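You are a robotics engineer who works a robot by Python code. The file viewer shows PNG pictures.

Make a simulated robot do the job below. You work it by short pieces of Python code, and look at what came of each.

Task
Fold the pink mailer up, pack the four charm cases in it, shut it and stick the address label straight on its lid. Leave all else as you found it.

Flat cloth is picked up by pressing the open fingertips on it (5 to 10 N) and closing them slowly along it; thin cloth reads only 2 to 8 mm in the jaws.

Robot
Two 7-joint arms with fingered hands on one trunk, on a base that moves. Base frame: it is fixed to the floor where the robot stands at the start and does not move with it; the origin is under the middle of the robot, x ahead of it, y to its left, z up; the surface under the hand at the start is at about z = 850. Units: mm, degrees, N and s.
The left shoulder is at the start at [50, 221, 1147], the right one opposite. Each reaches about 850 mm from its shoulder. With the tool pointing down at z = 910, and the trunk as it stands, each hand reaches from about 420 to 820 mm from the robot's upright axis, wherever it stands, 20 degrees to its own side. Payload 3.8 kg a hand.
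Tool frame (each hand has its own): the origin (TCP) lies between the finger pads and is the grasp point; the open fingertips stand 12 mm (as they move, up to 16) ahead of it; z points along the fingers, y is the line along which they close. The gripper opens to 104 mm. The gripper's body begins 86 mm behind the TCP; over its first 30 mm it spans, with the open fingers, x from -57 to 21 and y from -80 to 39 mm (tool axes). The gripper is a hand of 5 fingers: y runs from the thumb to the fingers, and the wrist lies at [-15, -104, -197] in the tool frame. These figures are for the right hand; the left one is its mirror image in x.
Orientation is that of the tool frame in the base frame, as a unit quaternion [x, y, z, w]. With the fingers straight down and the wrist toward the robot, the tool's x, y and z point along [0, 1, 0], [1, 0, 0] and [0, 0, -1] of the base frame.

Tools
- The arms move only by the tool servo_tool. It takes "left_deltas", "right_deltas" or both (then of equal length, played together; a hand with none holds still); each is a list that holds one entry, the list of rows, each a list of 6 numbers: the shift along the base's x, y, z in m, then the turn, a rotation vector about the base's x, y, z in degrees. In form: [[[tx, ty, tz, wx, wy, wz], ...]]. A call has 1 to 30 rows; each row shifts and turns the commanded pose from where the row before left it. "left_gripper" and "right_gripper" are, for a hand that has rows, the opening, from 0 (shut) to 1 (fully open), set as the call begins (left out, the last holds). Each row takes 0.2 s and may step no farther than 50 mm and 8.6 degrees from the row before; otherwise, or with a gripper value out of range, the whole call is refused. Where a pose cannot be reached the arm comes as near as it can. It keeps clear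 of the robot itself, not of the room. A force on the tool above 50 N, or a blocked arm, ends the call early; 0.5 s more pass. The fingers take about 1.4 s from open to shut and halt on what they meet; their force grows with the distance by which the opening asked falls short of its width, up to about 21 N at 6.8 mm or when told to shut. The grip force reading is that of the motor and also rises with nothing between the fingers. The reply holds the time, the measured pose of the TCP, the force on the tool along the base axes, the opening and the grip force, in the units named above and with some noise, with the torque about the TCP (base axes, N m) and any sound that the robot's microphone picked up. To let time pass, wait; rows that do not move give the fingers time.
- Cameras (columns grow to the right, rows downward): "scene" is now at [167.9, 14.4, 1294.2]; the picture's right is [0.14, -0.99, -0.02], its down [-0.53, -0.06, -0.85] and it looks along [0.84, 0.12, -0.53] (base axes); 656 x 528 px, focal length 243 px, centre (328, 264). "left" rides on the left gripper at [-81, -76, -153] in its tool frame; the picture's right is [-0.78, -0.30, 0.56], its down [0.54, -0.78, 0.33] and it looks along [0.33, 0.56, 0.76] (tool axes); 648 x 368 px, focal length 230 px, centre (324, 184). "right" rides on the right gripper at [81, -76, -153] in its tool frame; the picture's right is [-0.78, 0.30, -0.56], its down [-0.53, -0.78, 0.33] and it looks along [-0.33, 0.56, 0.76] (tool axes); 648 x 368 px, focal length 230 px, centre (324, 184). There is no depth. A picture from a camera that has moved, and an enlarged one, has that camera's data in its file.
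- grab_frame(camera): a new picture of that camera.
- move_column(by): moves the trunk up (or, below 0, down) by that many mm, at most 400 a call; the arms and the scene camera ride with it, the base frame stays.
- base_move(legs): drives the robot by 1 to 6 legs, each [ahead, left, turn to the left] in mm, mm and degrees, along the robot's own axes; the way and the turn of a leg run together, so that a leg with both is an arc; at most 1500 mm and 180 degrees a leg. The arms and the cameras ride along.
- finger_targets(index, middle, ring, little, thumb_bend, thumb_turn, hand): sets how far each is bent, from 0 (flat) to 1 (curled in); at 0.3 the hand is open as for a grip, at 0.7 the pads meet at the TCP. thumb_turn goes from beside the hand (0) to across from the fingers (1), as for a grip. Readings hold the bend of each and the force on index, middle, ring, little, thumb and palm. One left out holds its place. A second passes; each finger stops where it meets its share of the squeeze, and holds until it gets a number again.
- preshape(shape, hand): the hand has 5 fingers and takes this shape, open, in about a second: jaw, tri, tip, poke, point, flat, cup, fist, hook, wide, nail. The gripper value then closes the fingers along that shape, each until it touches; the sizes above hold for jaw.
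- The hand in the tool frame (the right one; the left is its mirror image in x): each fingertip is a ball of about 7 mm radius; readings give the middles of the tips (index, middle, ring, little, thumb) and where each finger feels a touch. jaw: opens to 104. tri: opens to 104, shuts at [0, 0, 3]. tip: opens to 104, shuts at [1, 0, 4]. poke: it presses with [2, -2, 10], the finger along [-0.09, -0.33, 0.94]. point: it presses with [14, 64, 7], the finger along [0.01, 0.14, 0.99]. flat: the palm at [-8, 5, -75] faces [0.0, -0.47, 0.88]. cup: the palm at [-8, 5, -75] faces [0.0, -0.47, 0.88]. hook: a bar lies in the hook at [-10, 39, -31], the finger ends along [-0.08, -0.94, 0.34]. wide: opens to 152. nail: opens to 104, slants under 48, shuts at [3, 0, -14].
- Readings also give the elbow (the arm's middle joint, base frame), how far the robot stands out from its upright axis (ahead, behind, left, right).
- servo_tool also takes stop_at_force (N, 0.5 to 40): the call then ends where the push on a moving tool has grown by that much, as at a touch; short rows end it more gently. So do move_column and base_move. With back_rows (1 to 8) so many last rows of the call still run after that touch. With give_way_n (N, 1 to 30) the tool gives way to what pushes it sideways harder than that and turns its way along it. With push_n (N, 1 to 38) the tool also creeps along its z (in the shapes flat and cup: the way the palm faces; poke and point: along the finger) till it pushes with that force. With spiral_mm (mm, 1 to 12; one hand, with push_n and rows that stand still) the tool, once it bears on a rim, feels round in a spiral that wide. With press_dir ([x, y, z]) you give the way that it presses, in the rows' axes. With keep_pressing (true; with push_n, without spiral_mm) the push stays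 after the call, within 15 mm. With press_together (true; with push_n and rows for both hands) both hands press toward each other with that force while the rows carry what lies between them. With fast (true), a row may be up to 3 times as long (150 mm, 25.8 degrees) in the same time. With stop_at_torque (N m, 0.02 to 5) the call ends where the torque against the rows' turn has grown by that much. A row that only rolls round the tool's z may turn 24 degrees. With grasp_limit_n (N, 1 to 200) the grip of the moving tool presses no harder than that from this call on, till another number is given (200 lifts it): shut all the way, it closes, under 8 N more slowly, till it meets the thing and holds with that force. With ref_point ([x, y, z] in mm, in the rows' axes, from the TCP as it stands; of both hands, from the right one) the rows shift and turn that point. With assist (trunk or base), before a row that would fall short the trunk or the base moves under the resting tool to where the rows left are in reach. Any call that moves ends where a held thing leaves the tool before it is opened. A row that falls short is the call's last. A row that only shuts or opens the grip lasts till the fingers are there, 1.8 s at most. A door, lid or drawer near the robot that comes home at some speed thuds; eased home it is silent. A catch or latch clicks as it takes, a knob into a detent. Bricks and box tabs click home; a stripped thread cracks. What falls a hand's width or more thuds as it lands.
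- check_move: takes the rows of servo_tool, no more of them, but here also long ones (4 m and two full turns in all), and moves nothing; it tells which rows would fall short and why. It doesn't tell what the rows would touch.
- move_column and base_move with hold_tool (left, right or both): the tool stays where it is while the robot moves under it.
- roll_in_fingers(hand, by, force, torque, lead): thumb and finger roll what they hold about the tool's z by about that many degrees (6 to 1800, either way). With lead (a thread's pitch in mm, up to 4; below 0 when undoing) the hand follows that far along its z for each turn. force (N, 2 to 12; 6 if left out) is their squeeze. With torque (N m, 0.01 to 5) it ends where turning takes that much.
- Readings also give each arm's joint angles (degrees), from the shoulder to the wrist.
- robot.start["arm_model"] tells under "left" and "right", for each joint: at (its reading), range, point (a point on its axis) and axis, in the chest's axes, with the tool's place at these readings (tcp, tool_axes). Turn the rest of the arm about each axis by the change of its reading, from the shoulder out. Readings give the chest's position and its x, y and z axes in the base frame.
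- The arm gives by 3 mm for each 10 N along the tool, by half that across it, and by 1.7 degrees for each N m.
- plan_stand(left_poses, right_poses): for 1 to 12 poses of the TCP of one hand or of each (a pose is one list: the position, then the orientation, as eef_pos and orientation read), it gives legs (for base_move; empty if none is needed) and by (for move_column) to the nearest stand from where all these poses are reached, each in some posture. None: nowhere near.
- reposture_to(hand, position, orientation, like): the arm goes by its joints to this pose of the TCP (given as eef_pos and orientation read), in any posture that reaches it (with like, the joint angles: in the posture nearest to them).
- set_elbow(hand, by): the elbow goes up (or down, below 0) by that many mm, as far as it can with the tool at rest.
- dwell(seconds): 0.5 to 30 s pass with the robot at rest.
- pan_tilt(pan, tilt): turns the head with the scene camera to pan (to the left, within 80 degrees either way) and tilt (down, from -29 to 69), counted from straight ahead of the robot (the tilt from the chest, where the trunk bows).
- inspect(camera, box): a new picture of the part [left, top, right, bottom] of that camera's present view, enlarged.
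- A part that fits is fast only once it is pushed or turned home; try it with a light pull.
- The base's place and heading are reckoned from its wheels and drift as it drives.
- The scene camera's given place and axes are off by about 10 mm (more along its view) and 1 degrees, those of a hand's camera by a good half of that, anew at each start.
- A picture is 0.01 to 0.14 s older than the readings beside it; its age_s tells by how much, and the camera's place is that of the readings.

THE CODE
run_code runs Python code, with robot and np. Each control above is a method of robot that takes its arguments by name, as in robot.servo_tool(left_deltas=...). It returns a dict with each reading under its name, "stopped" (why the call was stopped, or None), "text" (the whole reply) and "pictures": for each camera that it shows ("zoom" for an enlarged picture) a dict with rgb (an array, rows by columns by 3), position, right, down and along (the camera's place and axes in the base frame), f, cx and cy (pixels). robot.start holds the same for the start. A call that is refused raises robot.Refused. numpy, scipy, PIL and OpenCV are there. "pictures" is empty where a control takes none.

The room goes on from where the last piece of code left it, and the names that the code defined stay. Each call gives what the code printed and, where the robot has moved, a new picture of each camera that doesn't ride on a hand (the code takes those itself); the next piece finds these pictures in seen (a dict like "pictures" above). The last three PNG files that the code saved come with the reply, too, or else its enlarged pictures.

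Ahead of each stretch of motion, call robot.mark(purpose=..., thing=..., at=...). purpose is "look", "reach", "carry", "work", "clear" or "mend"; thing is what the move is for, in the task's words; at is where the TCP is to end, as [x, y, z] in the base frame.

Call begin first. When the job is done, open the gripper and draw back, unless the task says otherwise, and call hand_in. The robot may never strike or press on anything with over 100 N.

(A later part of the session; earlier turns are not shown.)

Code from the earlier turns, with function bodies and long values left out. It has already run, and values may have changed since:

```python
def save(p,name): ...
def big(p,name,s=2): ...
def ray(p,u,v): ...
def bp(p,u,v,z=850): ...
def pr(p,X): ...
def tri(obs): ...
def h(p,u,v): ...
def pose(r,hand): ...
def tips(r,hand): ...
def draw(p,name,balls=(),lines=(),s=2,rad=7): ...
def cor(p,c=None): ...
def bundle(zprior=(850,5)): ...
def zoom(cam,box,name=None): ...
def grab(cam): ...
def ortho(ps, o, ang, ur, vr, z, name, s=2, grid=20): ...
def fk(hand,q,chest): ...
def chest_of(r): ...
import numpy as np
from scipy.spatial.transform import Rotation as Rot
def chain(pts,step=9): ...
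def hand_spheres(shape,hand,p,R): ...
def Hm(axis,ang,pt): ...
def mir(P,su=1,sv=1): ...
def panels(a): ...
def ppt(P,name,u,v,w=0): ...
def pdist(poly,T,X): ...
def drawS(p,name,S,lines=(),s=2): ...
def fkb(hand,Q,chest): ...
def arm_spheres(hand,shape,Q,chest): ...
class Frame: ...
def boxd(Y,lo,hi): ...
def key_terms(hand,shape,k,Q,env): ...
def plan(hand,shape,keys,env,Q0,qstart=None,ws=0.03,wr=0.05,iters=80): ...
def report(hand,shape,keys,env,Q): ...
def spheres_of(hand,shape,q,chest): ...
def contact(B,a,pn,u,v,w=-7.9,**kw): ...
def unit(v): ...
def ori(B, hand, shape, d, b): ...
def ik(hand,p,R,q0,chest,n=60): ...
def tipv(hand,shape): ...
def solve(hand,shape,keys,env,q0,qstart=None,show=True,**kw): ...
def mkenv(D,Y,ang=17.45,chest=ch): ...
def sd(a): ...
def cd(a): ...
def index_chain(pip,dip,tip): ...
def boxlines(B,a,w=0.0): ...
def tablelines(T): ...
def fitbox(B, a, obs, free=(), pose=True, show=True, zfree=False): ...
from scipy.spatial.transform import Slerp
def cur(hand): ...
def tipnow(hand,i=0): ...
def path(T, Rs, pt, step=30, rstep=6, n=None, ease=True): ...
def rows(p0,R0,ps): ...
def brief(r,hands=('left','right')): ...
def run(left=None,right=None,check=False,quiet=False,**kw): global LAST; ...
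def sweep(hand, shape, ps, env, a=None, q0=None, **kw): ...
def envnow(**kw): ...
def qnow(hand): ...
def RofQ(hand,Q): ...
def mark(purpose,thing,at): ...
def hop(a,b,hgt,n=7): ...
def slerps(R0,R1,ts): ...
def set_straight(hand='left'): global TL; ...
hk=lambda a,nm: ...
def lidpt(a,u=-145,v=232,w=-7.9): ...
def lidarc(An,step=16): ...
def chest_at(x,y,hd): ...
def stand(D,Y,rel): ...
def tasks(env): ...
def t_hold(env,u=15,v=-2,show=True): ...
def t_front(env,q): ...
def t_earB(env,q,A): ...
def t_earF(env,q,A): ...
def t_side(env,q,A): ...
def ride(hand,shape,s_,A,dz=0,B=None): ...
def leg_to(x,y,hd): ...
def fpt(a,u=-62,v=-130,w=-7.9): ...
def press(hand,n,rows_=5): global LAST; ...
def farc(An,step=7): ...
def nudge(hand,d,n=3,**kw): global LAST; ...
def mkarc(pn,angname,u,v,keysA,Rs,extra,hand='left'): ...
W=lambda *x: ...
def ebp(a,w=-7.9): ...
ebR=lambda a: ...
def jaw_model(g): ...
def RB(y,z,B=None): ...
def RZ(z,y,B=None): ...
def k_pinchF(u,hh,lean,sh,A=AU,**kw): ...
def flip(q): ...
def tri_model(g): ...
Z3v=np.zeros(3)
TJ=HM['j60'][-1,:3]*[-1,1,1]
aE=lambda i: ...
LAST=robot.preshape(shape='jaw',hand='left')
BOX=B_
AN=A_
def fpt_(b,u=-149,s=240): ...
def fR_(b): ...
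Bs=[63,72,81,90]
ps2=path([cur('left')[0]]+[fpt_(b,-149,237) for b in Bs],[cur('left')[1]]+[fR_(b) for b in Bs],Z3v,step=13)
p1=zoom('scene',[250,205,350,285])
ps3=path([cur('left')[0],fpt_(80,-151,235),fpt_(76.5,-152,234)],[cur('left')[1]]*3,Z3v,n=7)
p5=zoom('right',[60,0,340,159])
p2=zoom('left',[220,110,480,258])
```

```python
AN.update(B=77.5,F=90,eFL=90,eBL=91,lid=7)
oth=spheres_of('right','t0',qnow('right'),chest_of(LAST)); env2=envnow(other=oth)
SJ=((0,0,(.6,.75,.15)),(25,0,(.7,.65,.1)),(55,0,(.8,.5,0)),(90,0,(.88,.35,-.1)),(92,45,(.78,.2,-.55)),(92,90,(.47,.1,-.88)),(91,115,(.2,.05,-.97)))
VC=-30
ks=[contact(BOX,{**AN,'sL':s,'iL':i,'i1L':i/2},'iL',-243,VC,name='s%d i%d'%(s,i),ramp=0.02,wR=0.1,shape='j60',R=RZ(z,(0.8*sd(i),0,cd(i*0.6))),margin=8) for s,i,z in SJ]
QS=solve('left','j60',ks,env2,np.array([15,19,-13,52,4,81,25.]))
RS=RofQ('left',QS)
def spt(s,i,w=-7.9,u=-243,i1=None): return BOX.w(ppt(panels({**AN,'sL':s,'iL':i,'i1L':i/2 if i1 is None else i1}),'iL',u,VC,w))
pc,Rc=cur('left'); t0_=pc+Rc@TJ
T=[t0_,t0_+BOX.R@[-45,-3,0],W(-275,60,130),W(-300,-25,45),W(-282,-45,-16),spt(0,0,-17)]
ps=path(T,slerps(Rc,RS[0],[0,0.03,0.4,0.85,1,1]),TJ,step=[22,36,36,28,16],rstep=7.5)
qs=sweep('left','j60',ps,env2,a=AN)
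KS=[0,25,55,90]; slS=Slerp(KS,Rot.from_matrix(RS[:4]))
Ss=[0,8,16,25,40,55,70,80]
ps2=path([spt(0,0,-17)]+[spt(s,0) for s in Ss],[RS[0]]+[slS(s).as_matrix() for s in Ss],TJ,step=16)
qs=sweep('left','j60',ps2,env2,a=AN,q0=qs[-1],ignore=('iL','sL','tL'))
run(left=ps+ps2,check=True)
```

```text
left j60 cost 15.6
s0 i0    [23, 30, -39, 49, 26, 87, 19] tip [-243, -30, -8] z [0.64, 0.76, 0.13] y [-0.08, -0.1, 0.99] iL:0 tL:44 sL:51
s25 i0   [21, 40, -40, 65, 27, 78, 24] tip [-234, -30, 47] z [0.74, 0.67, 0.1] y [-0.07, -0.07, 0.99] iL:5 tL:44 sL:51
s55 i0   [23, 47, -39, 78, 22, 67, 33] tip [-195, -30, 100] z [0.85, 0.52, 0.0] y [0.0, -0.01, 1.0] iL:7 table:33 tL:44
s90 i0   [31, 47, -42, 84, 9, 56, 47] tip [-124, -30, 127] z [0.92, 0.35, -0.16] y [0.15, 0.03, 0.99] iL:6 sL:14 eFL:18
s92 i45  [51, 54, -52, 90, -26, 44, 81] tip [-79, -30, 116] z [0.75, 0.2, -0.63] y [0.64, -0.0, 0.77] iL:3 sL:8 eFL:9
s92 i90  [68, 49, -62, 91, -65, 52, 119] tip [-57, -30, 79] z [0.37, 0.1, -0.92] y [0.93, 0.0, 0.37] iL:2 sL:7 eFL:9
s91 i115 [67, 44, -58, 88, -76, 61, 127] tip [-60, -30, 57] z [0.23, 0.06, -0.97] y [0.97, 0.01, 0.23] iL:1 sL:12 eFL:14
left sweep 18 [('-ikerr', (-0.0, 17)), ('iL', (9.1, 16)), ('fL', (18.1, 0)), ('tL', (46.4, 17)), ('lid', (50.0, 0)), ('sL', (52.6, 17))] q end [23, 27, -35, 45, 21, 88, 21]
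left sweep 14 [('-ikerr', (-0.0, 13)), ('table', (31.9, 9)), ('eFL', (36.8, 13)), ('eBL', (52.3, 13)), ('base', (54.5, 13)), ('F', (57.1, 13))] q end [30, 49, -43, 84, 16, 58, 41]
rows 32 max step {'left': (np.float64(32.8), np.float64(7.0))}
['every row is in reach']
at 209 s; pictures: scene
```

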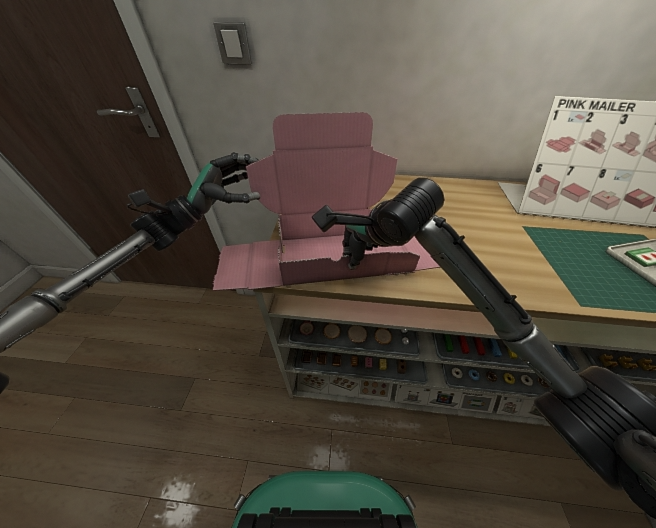

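```python
mark('reach','left side wall of the mailer',ps[-1][0])
run(left=ps,quiet=True); print(BOX.l(tips(LAST,'left')),LAST['left_finger forces'])
mark('work','left side wall of the mailer',ps2[-1][0])
run(left=ps2)
A_={**AN,'sL':80}
p5=zoom('right',[60,0,340,159]); draw(p5,'c.png',[],boxlines(BOX,A_))
p2=grab('left'); draw(p2,'b.png',tips(LAST,'left'),boxlines(BOX,A_))
p1=zoom('scene',[225,180,365,292]); draw(p1,'a.png',[],boxlines(BOX,A_))
```

```text
[[-243.8  -34.1  -17.3]
 [-257.3  -23.1  -16.4]
 [-270.4  -14.1  -17.1]
 [-291.6  -14.5  -16.4]
 [-242.6  -21.5  -94.4]] [0.0, 0.2, 0.0, 0.0, 0.0, 0.0]
t 216.3 stopped None [('left_touch', [[-9.7, 42.9, 11.8], None, None, None, None]), ('right_touch', [[7.0, 0.7, 3.4], [-10.5, 0.8, 2.4], None, None, [-1.8, -1.7, 1.9]])]
  left tip(box) [-148.   -30.1  124.7] F [-0.7, 1.0, -0.6] ff [0.8, 0.0, 0.0, 0.0, 0.0, 0.1] w 63.9 q [22, 42, -28, 84, 0, 57, 51]
  right tip(box) [ 25.4 -67.5  45.7] F [-1.2, 1.5, 9.7] ff [9.9, 9.9, 0.1, 0.0, 20.3, 0.0] w 0.6 q [45, 22, -39, 111, 25, -90, 40]
  extra: ['left_touch: [[-9.7, 42.9, 11.8], -, -, -, -]', 'right_still pressing with: 10', 'right_touch: [[7.0, 0.7, 3.4], [-10.5, 0.8, 2.4], -, -, [-1.8, -1.7, 1.9]]', "left joints allow a turn about the tool's z of: [240.0, -230.0]"]
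at 216 s; pictures: scene, c.png, b.png, a.png
```

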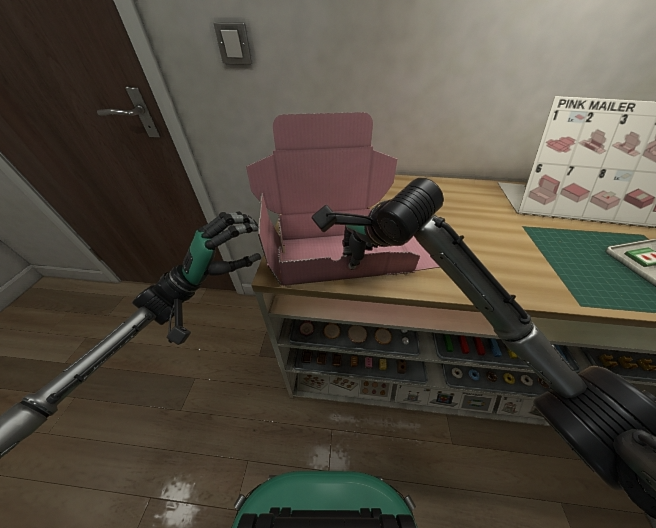

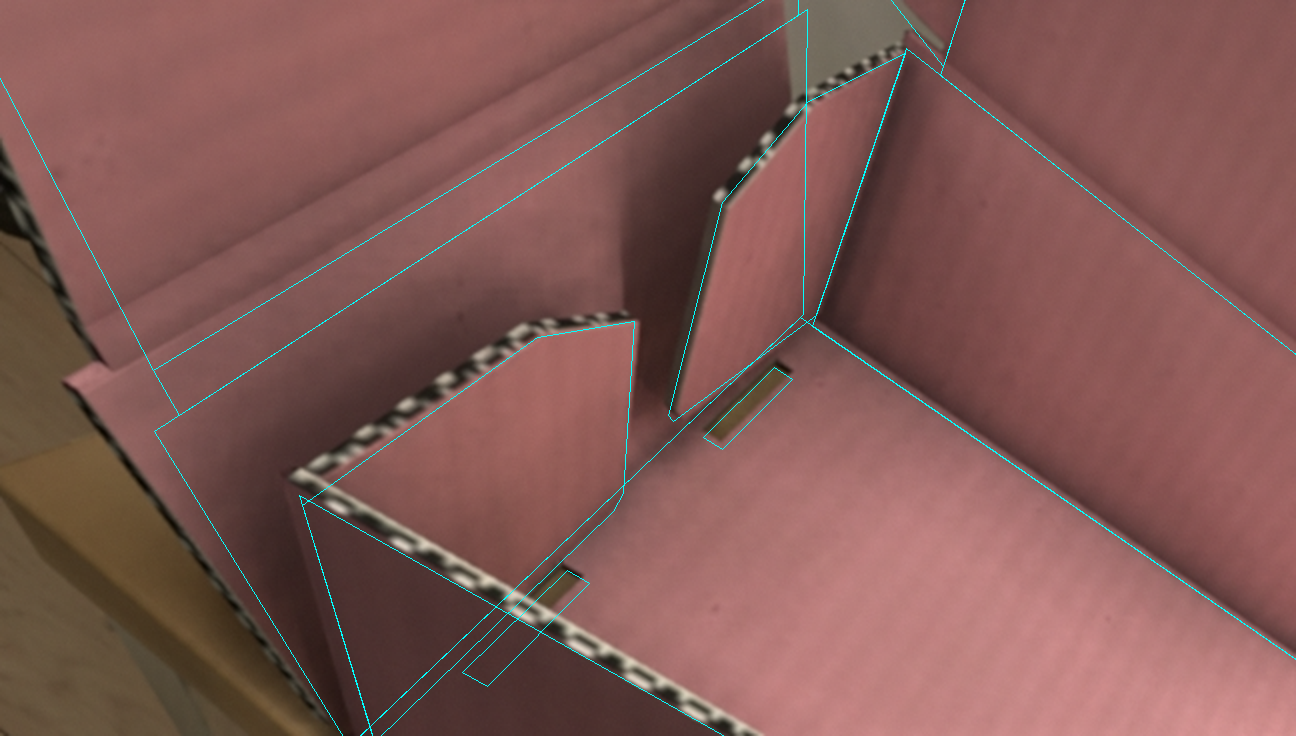

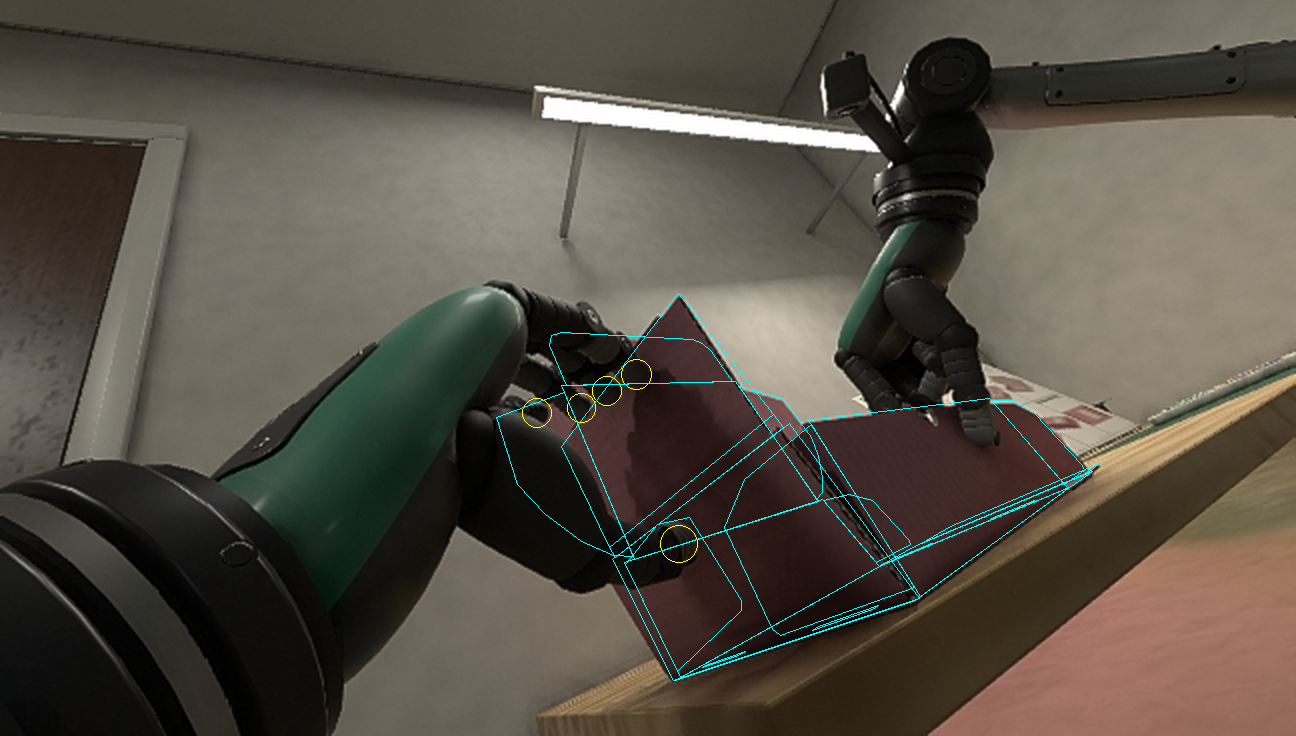

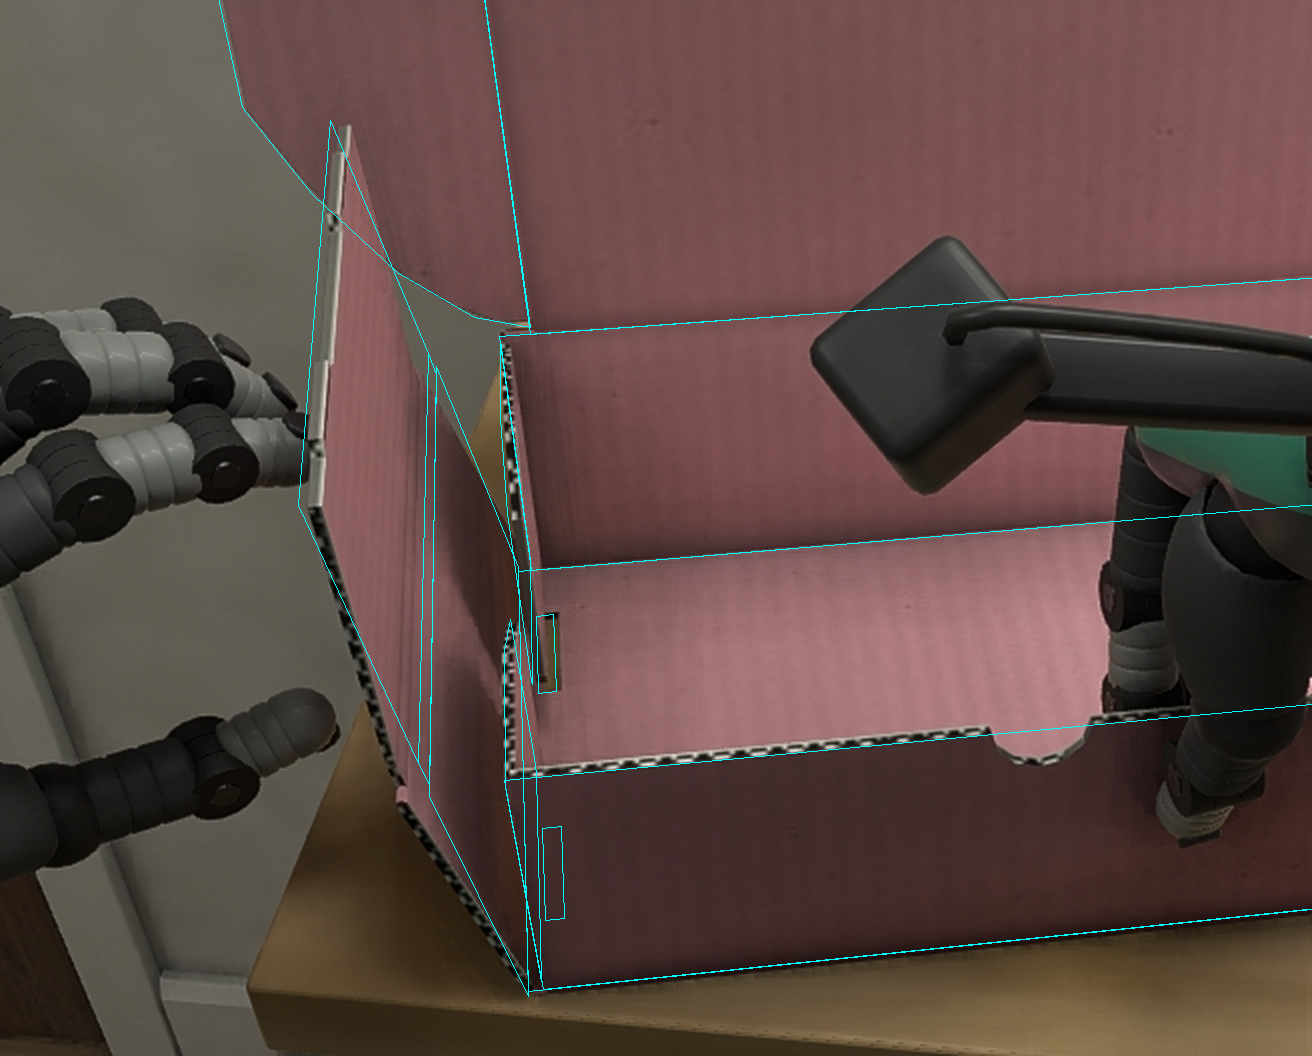

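```python
KI=[-20,0,45,90,115]; slI=Slerp(KI,Rot.from_matrix([cur('left')[1],RS[3],RS[4],RS[5],RS[6]]))
seq=[(84,11,-5),(92,18,15),(92,30,30),(92,42,42)]
ps=path([cur('left')[0]+cur('left')[1]@TJ]+[spt(s,i) for s,i,_ in seq],[cur('left')[1]]+[slI(k).as_matrix() for _,_,k in seq],TJ,step=9)
mark('work','left inner wall of the mailer',ps[-1][0])
run(left=ps,stop_at_force=7)
A_={**AN,'sL':92,'iL':42}
p5=zoom('right',[60,0,340,159]); draw(p5,'c.png',[],boxlines(BOX,A_))
p2=zoom('left',[250,110,550,280]); draw(p2,'b.png',tips(LAST,'left'),boxlines(BOX,A_))
p1=zoom('scene',[225,180,365,292]); big(p1,'a.png')
```

```text
t 219.2 stopped None [('left_touch', [[-10.3, 40.7, 11.3], None, None, None, None]), ('right_touch', [[6.5, 0.4, 3.6], [-10.2, 1.0, 2.2], None, None, [-1.2, -1.9, 2.3]])]
  left tip(box) [-85.8 -30.6 118.7] F [0.2, 2.2, 1.2] ff [2.3, 0.0, 0.0, 0.1, 0.1, 0.1] w 61.3 q [48, 54, -50, 91, -23, 44, 77]
  right tip(box) [ 25.4 -67.6  45.7] F [-1.8, 0.7, 9.5] ff [9.7, 9.5, 0.0, 0.0, 20.4, 0.0] w 0.6 q [45, 22, -39, 111, 25, -90, 40]
  extra: ['left_touch: [[-10.3, 40.7, 11.3], -, -, -, -]', 'right_still pressing with: 10', 'right_touch: [[6.5, 0.4, 3.6], [-10.2, 1.0, 2.2], -, -, [-1.2, -1.9, 2.3]]', "left joints allow a turn about the tool's z of: [270.0, -210.0]"]
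at 219 s; pictures: scene, c.png, b.png, a.png
```

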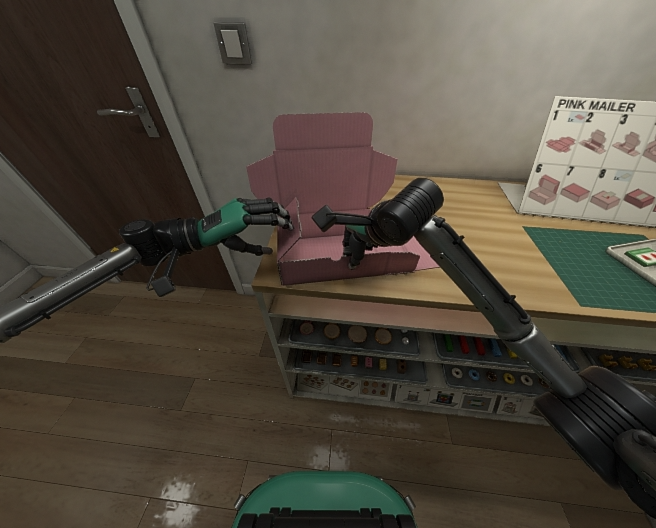

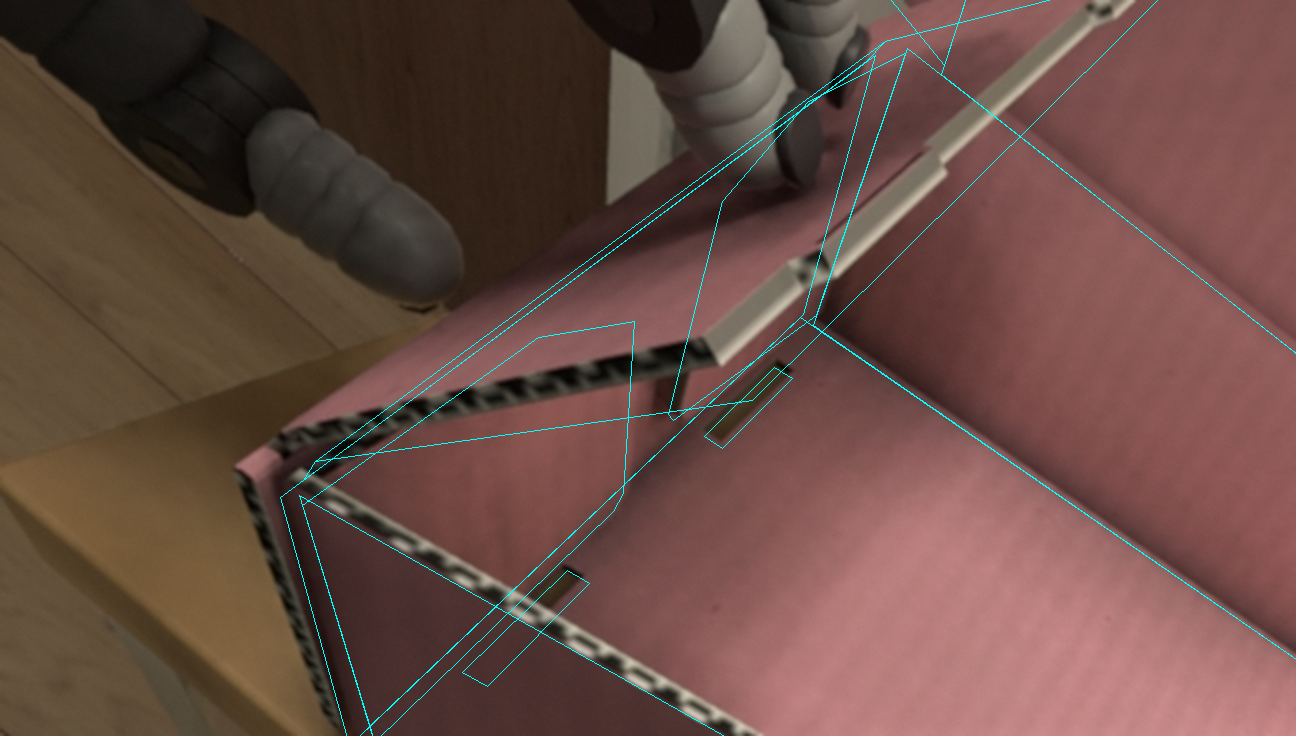

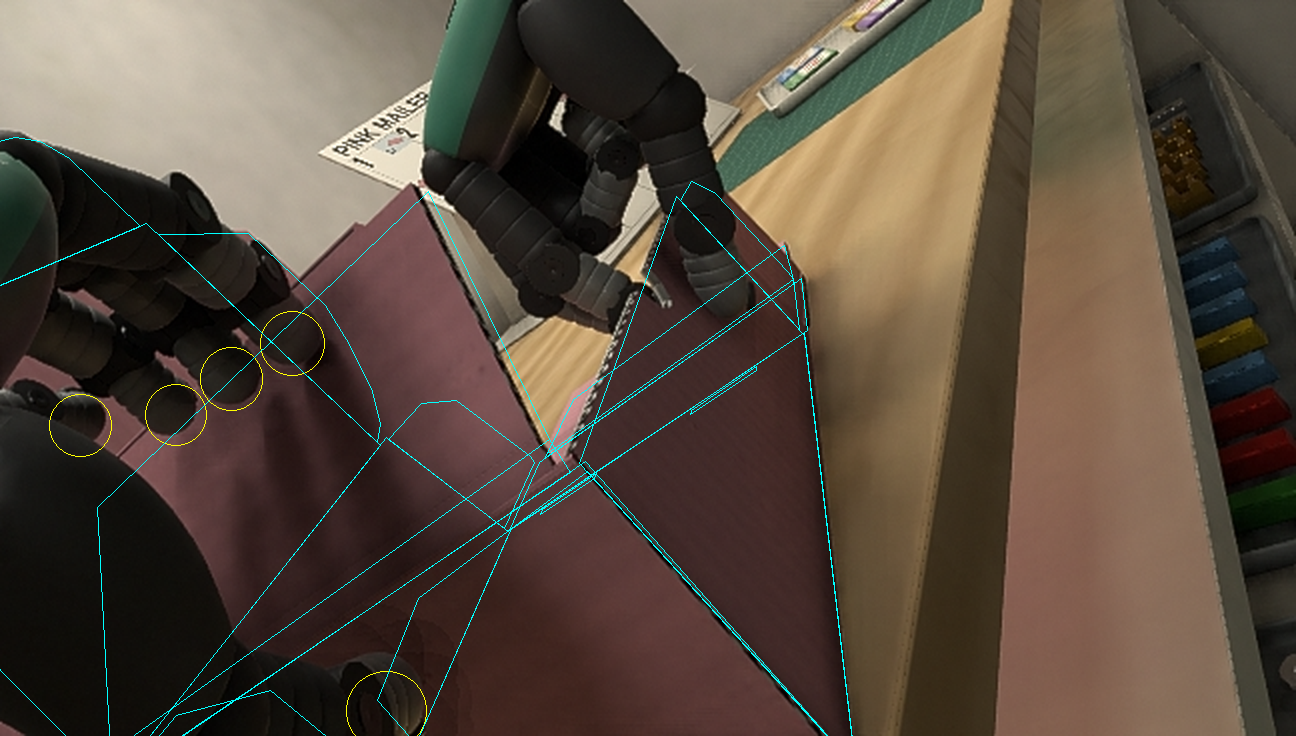

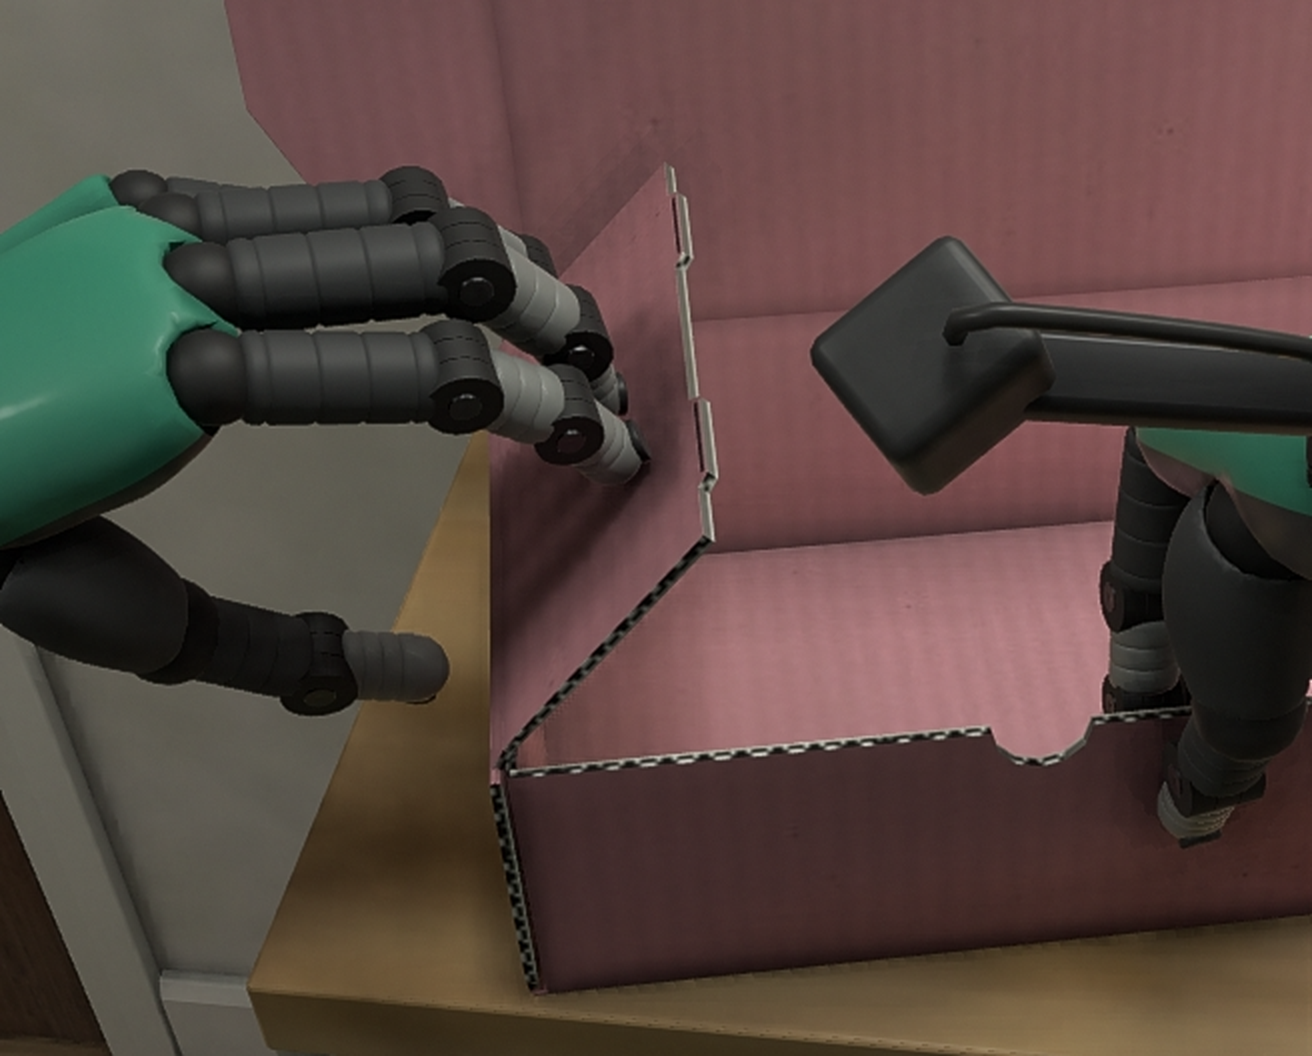

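```python
KI=[42,90,115]; slI=Slerp(KI,Rot.from_matrix([cur('left')[1],RS[5],RS[6]]))
Is=[55,70,85,100]
ps=path([cur('left')[0]+cur('left')[1]@TJ]+[spt(90.5,i) for i in Is],[cur('left')[1]]+[slI(i).as_matrix() for i in Is],TJ,step=9)
mark('work','left inner wall of the mailer',ps[-1][0])
run(left=ps,stop_at_force=7); print(BOX.l(tips(LAST,'left')))
A_={**AN,'sL':90.5,'iL':100}
p5=zoom('right',[60,0,340,159]); draw(p5,'c.png',[],boxlines(BOX,A_))
p2=zoom('left',[250,110,550,280]); big(p2,'b.png')
p1=zoom('scene',[225,180,365,292]); big(p1,'a.png')
```

```text
t 221.6 stopped None [('left_touch', [None, [7.5, 37.7, 11.3], None, None, None]), ('right_touch', [[7.2, 1.4, 2.6], [-9.6, 1.3, 1.7], None, None, [-1.7, -1.6, 1.6]])]
  left tip(box) [-59.1 -31.6  76.1] F [-0.4, 0.4, 4.4] ff [0.3, 3.2, 0.0, 0.0, 0.0, 0.0] w 61.3 q [80, 50, -78, 90, -58, 48, 119]
  right tip(box) [ 25.5 -67.6  45.7] F [-0.2, 0.8, 9.6] ff [9.9, 9.9, 0.0, 0.0, 20.0, 0.1] w 0.6 q [45, 22, -39, 111, 25, -90, 40]
  extra: ['left_touch: [-, [7.5, 37.7, 11.3], -, -, -]', 'right_still pressing with: 10', 'right_touch: [[7.2, 1.4, 2.6], [-9.6, 1.3, 1.7], -, -, [-1.7, -1.6, 1.6]]', "left joints allow a turn about the tool's z of: [310.0, -30.0]"]
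[[ -59.1  -31.6   76.1]
 [ -59.1  -14.4   77.3]
 [ -60.8    0.8   81.1]
 [ -63.3   15.5   96.2]
 [-133.5  -25.6   52.6]]
at 222 s; pictures: scene, c.png, b.png, a.png
```

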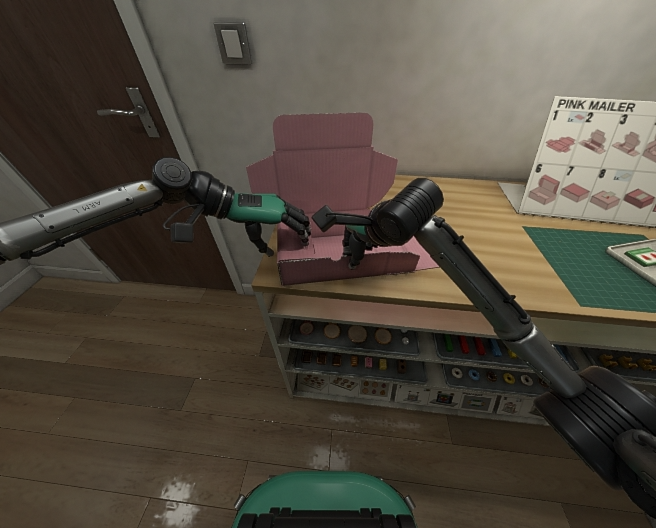

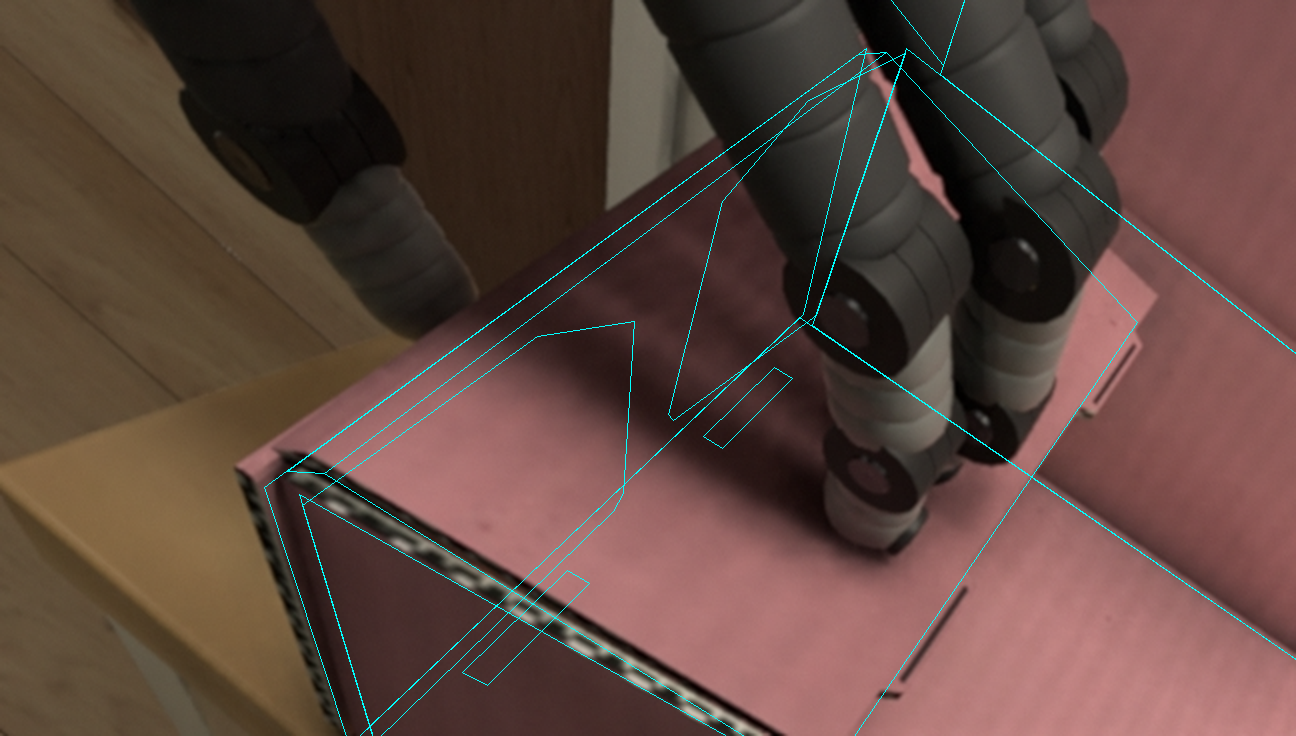

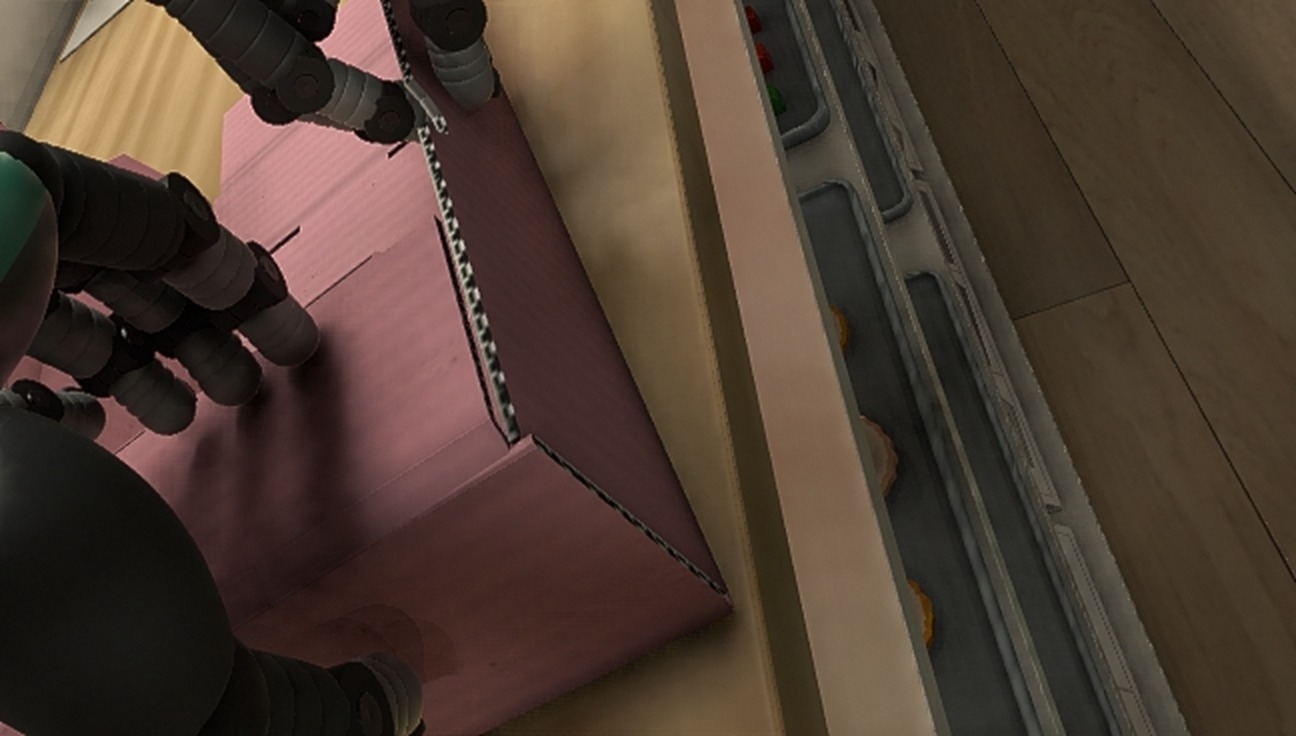

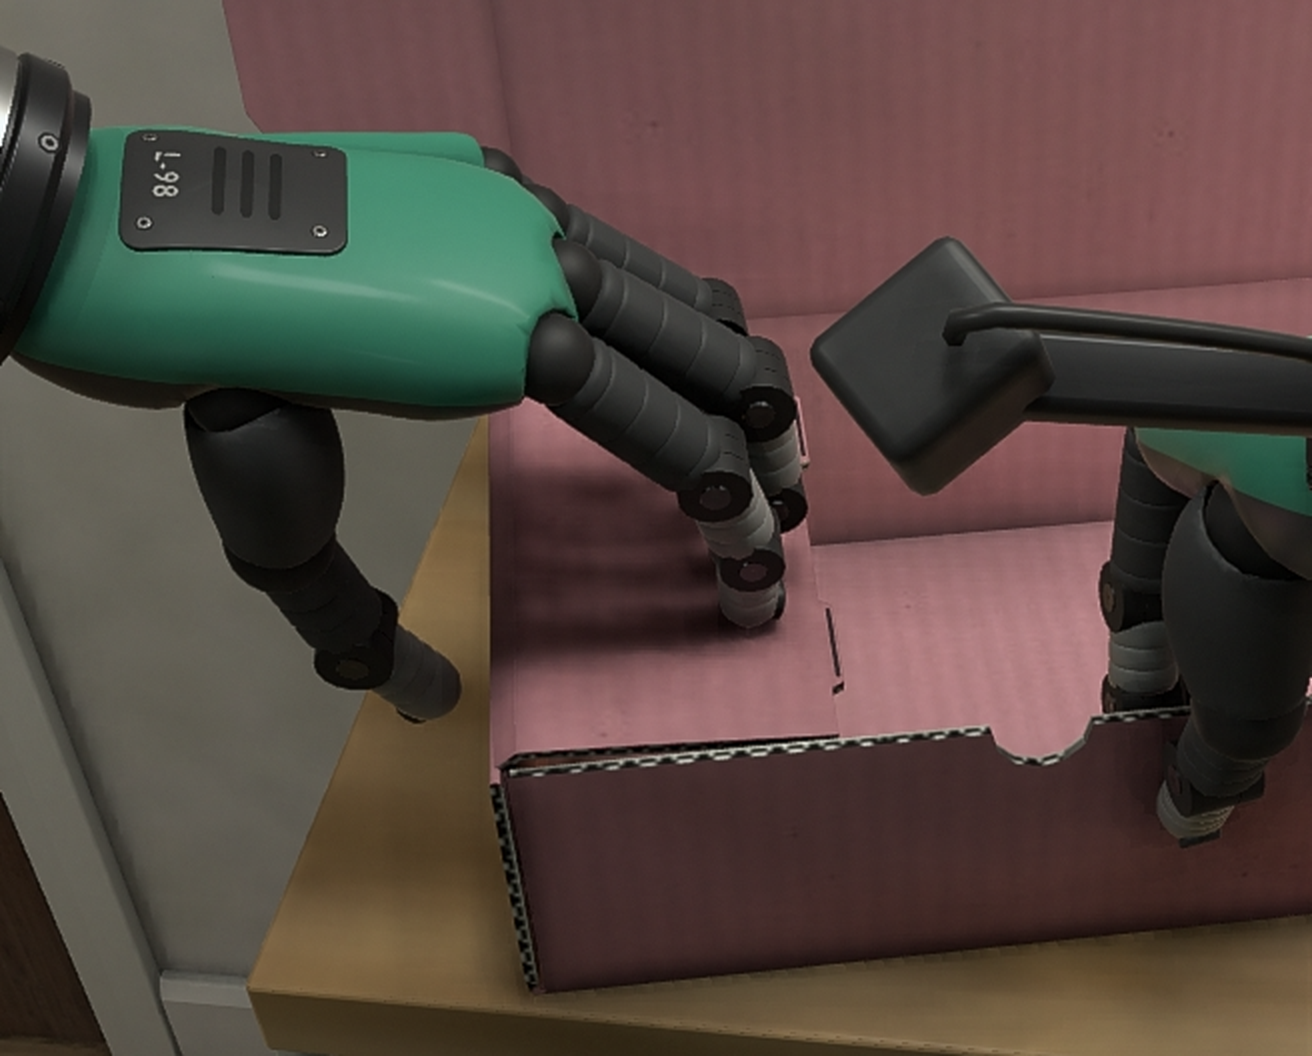

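```python
def jaw_pose(fi,th,v0,yaw=0.04,hand='left'):
    # fi, th: (u,w) of finger tips and thumb tip in the box frame
    s=1 if hand=='left' else -1
    y=np.array([fi[0]-th[0],0,fi[1]-th[1]],float); d=np.linalg.norm(y); g=(d-15)/104; y/=d
    z=np.array([s*y[2],yaw,-s*y[0]]); R=RB(y,z)
    mid=W((fi[0]+th[0])/2,v0,(fi[1]+th[1])/2); return mid-R@[0,0,3+4*4*g*(1-g)],R,g
pA,RA,gA=jaw_pose((-64,53),(-128,48),-25); print(gA)
ps=path([cur('left')[0],pA],[cur('left')[1],RA],Z3v,step=4,rstep=3)
mark('work','left inner wall of the mailer',pA)
run(left=ps,left_gripper=float(gA)); print(BOX.l(tips(LAST,'left')))
p5=zoom('right',[60,0,340,159]); big(p5,'c.png')
p1=zoom('scene',[225,180,365,292]); big(p1,'a.png')
```

```text
0.4730289940655398
t 223.4 stopped None [('left_touch', [[-6.9, 28.9, 10.4], [6.8, 30.5, 11.2], None, None, None]), ('right_touch', [[7.5, 0.6, 4.0], [-10.2, 1.2, 1.8], None, None, [-1.4, -2.0, 2.3]])]
  left tip(box) [-64.7 -33.2  57.1] F [0.1, -0.1, 3.8] ff [1.3, 2.0, 0.1, 0.0, 0.2, 0.0] w 46.0 q [88, 44, -84, 86, -68, 57, 131]
  right tip(box) [ 24.  -66.8  45.9] F [0.5, 0.5, 10.8] ff [10.4, 10.5, 0.1, 0.1, 20.8, 0.1] w 1.1 q [45, 22, -39, 111, 25, -90, 40]
  extra: ['left_touch: [[-6.9, 28.9, 10.4], [6.8, 30.5, 11.2], -, -, -]', 'right_still pressing with: 10', 'right_touch: [[7.5, 0.6, 4.0], [-10.2, 1.2, 1.8], -, -, [-1.4, -2.0, 2.3]]', "left joints allow a turn about the tool's z of: [310.0, -20.0]"]
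[[ -64.7  -33.2   57.1]
 [ -63.7  -14.1   57.7]
 [ -68.4    1.5   63. ]
 [ -67.6   15.9   74.2]
 [-124.7  -25.8   53.5]]
at 223 s; pictures: scene, c.png, a.png
```

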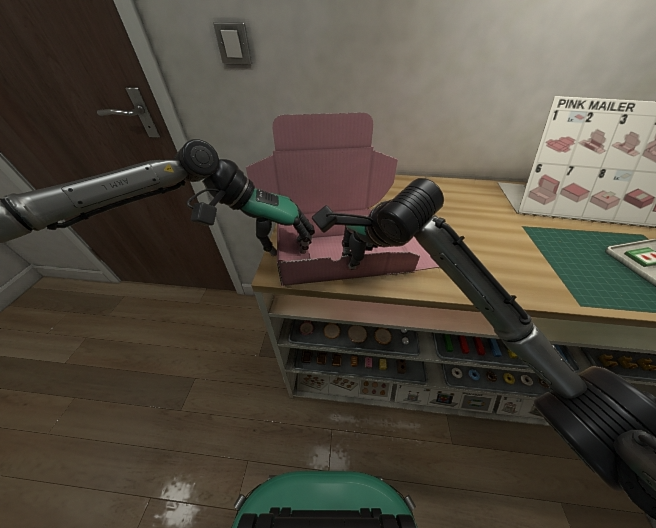

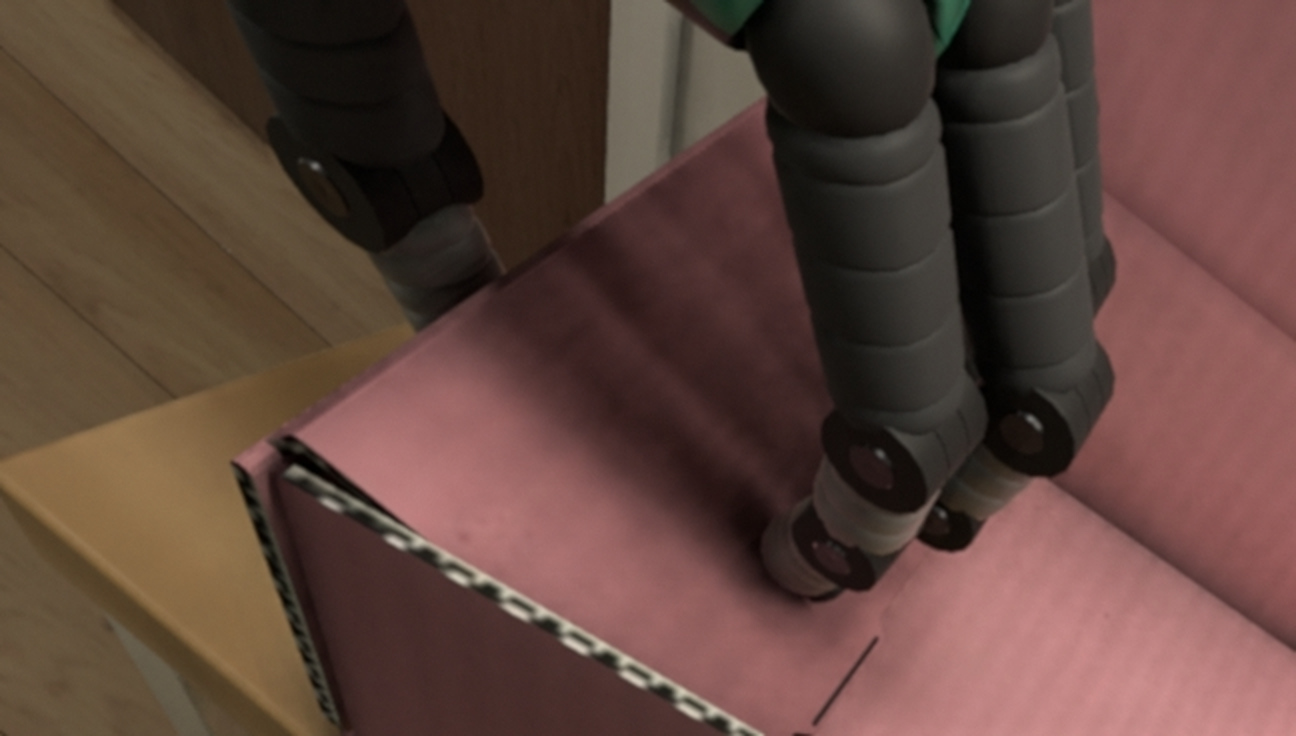

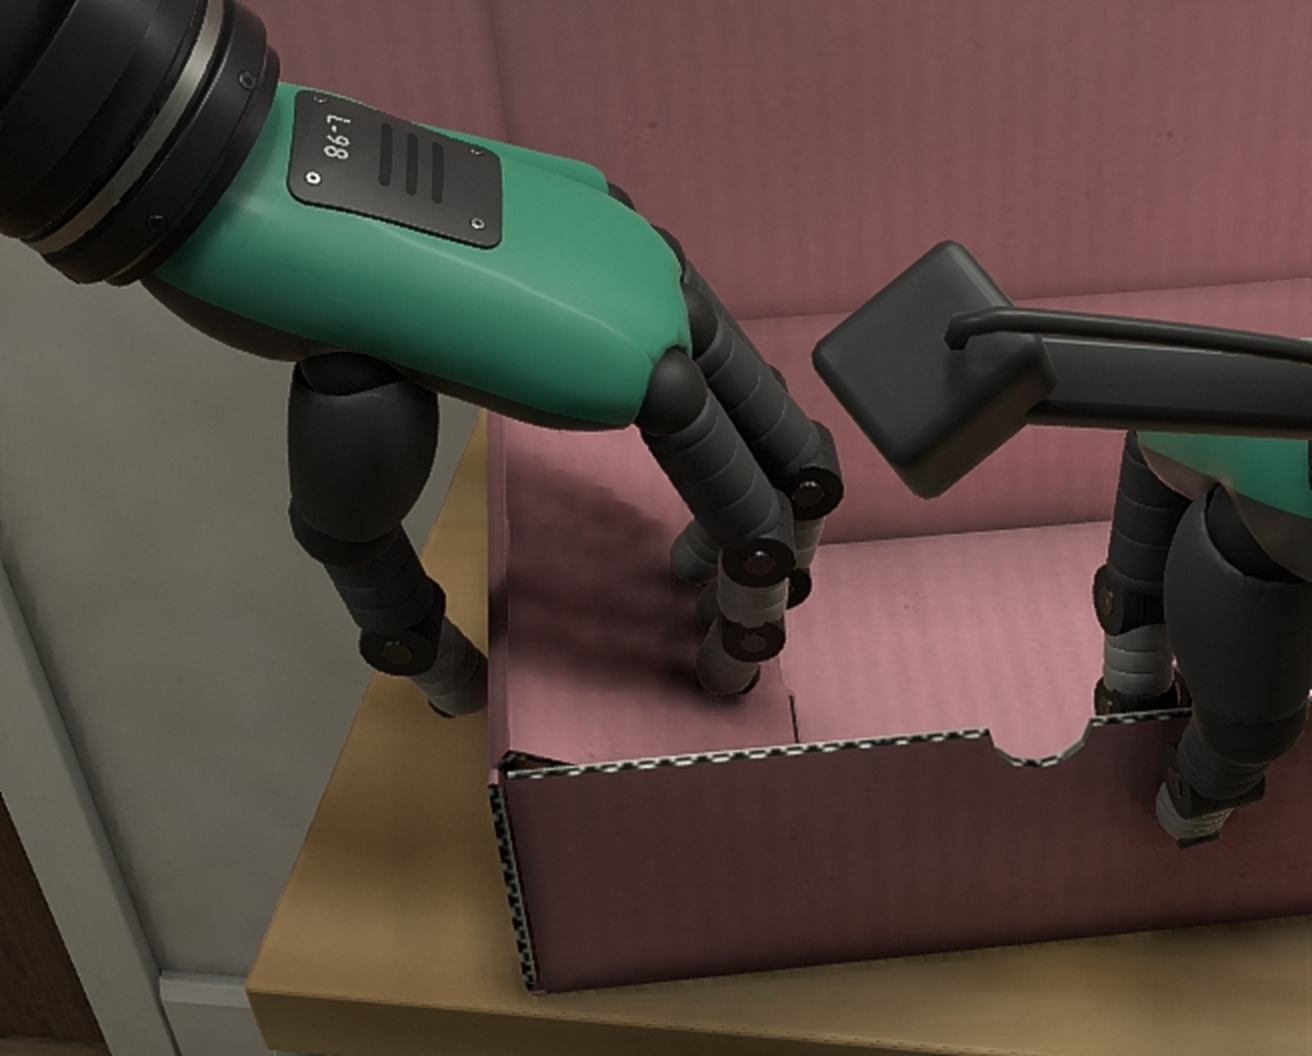

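```python
pB,RB_,gB=jaw_pose((-78,36),(-126,38),-25); print(gB)
ps=path([cur('left')[0],pB],[cur('left')[1],RB_],Z3v,step=5,rstep=3,ease=False)
mark('work','left inner wall of the mailer',pB)
run(left=ps,left_gripper=float(gB)); print(BOX.l(tips(LAST,'left')))
p5=zoom('right',[60,0,340,159]); big(p5,'c.png')
p1=zoom('scene',[225,180,365,292]); big(p1,'a.png')
```

```text
0.31770815959478127
t 224.6 stopped None [('left_touch', [[-9.2, 31.1, 11.1], [6.7, 30.0, 11.0], None, None, [-0.8, -19.3, 2.0]]), ('right_touch', [[8.1, 0.8, 3.6], [-10.1, 1.3, 2.0], None, None, [-1.5, -2.0, 2.1]])]
  left tip(box) [-66.4 -32.   48.8] F [-0.6, -4.9, 20.9] ff [11.9, 6.9, 0.1, 0.1, 1.5, 0.0] w 45.1 q [91, 42, -87, 85, -72, 59, 134]
  right tip(box) [ 24.5 -68.8  45.5] F [0.8, 2.1, 7.1] ff [10.6, 11.1, 0.0, 0.1, 19.8, 0.0] w 1.2 q [45, 22, -39, 111, 25, -90, 40]
  extra: ['left_touch: [[-9.2, 31.1, 11.1], [6.7, 30.0, 11.0], -, -, [-0.8, -19.3, 2.0]]', 'right_still pressing with: 10', 'right_touch: [[8.1, 0.8, 3.6], [-10.1, 1.3, 2.0], -, -, [-1.5, -2.0, 2.1]]', "left joints allow a turn about the tool's z of: [310.0, -20.0]"]
[[ -66.4  -32.    48.8]
 [ -64.7  -13.8   50.1]
 [ -69.6    2.6   55.3]
 [ -67.7   17.    66.5]
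 [-122.   -24.9   51.6]]
at 225 s; pictures: scene, c.png, a.png
```

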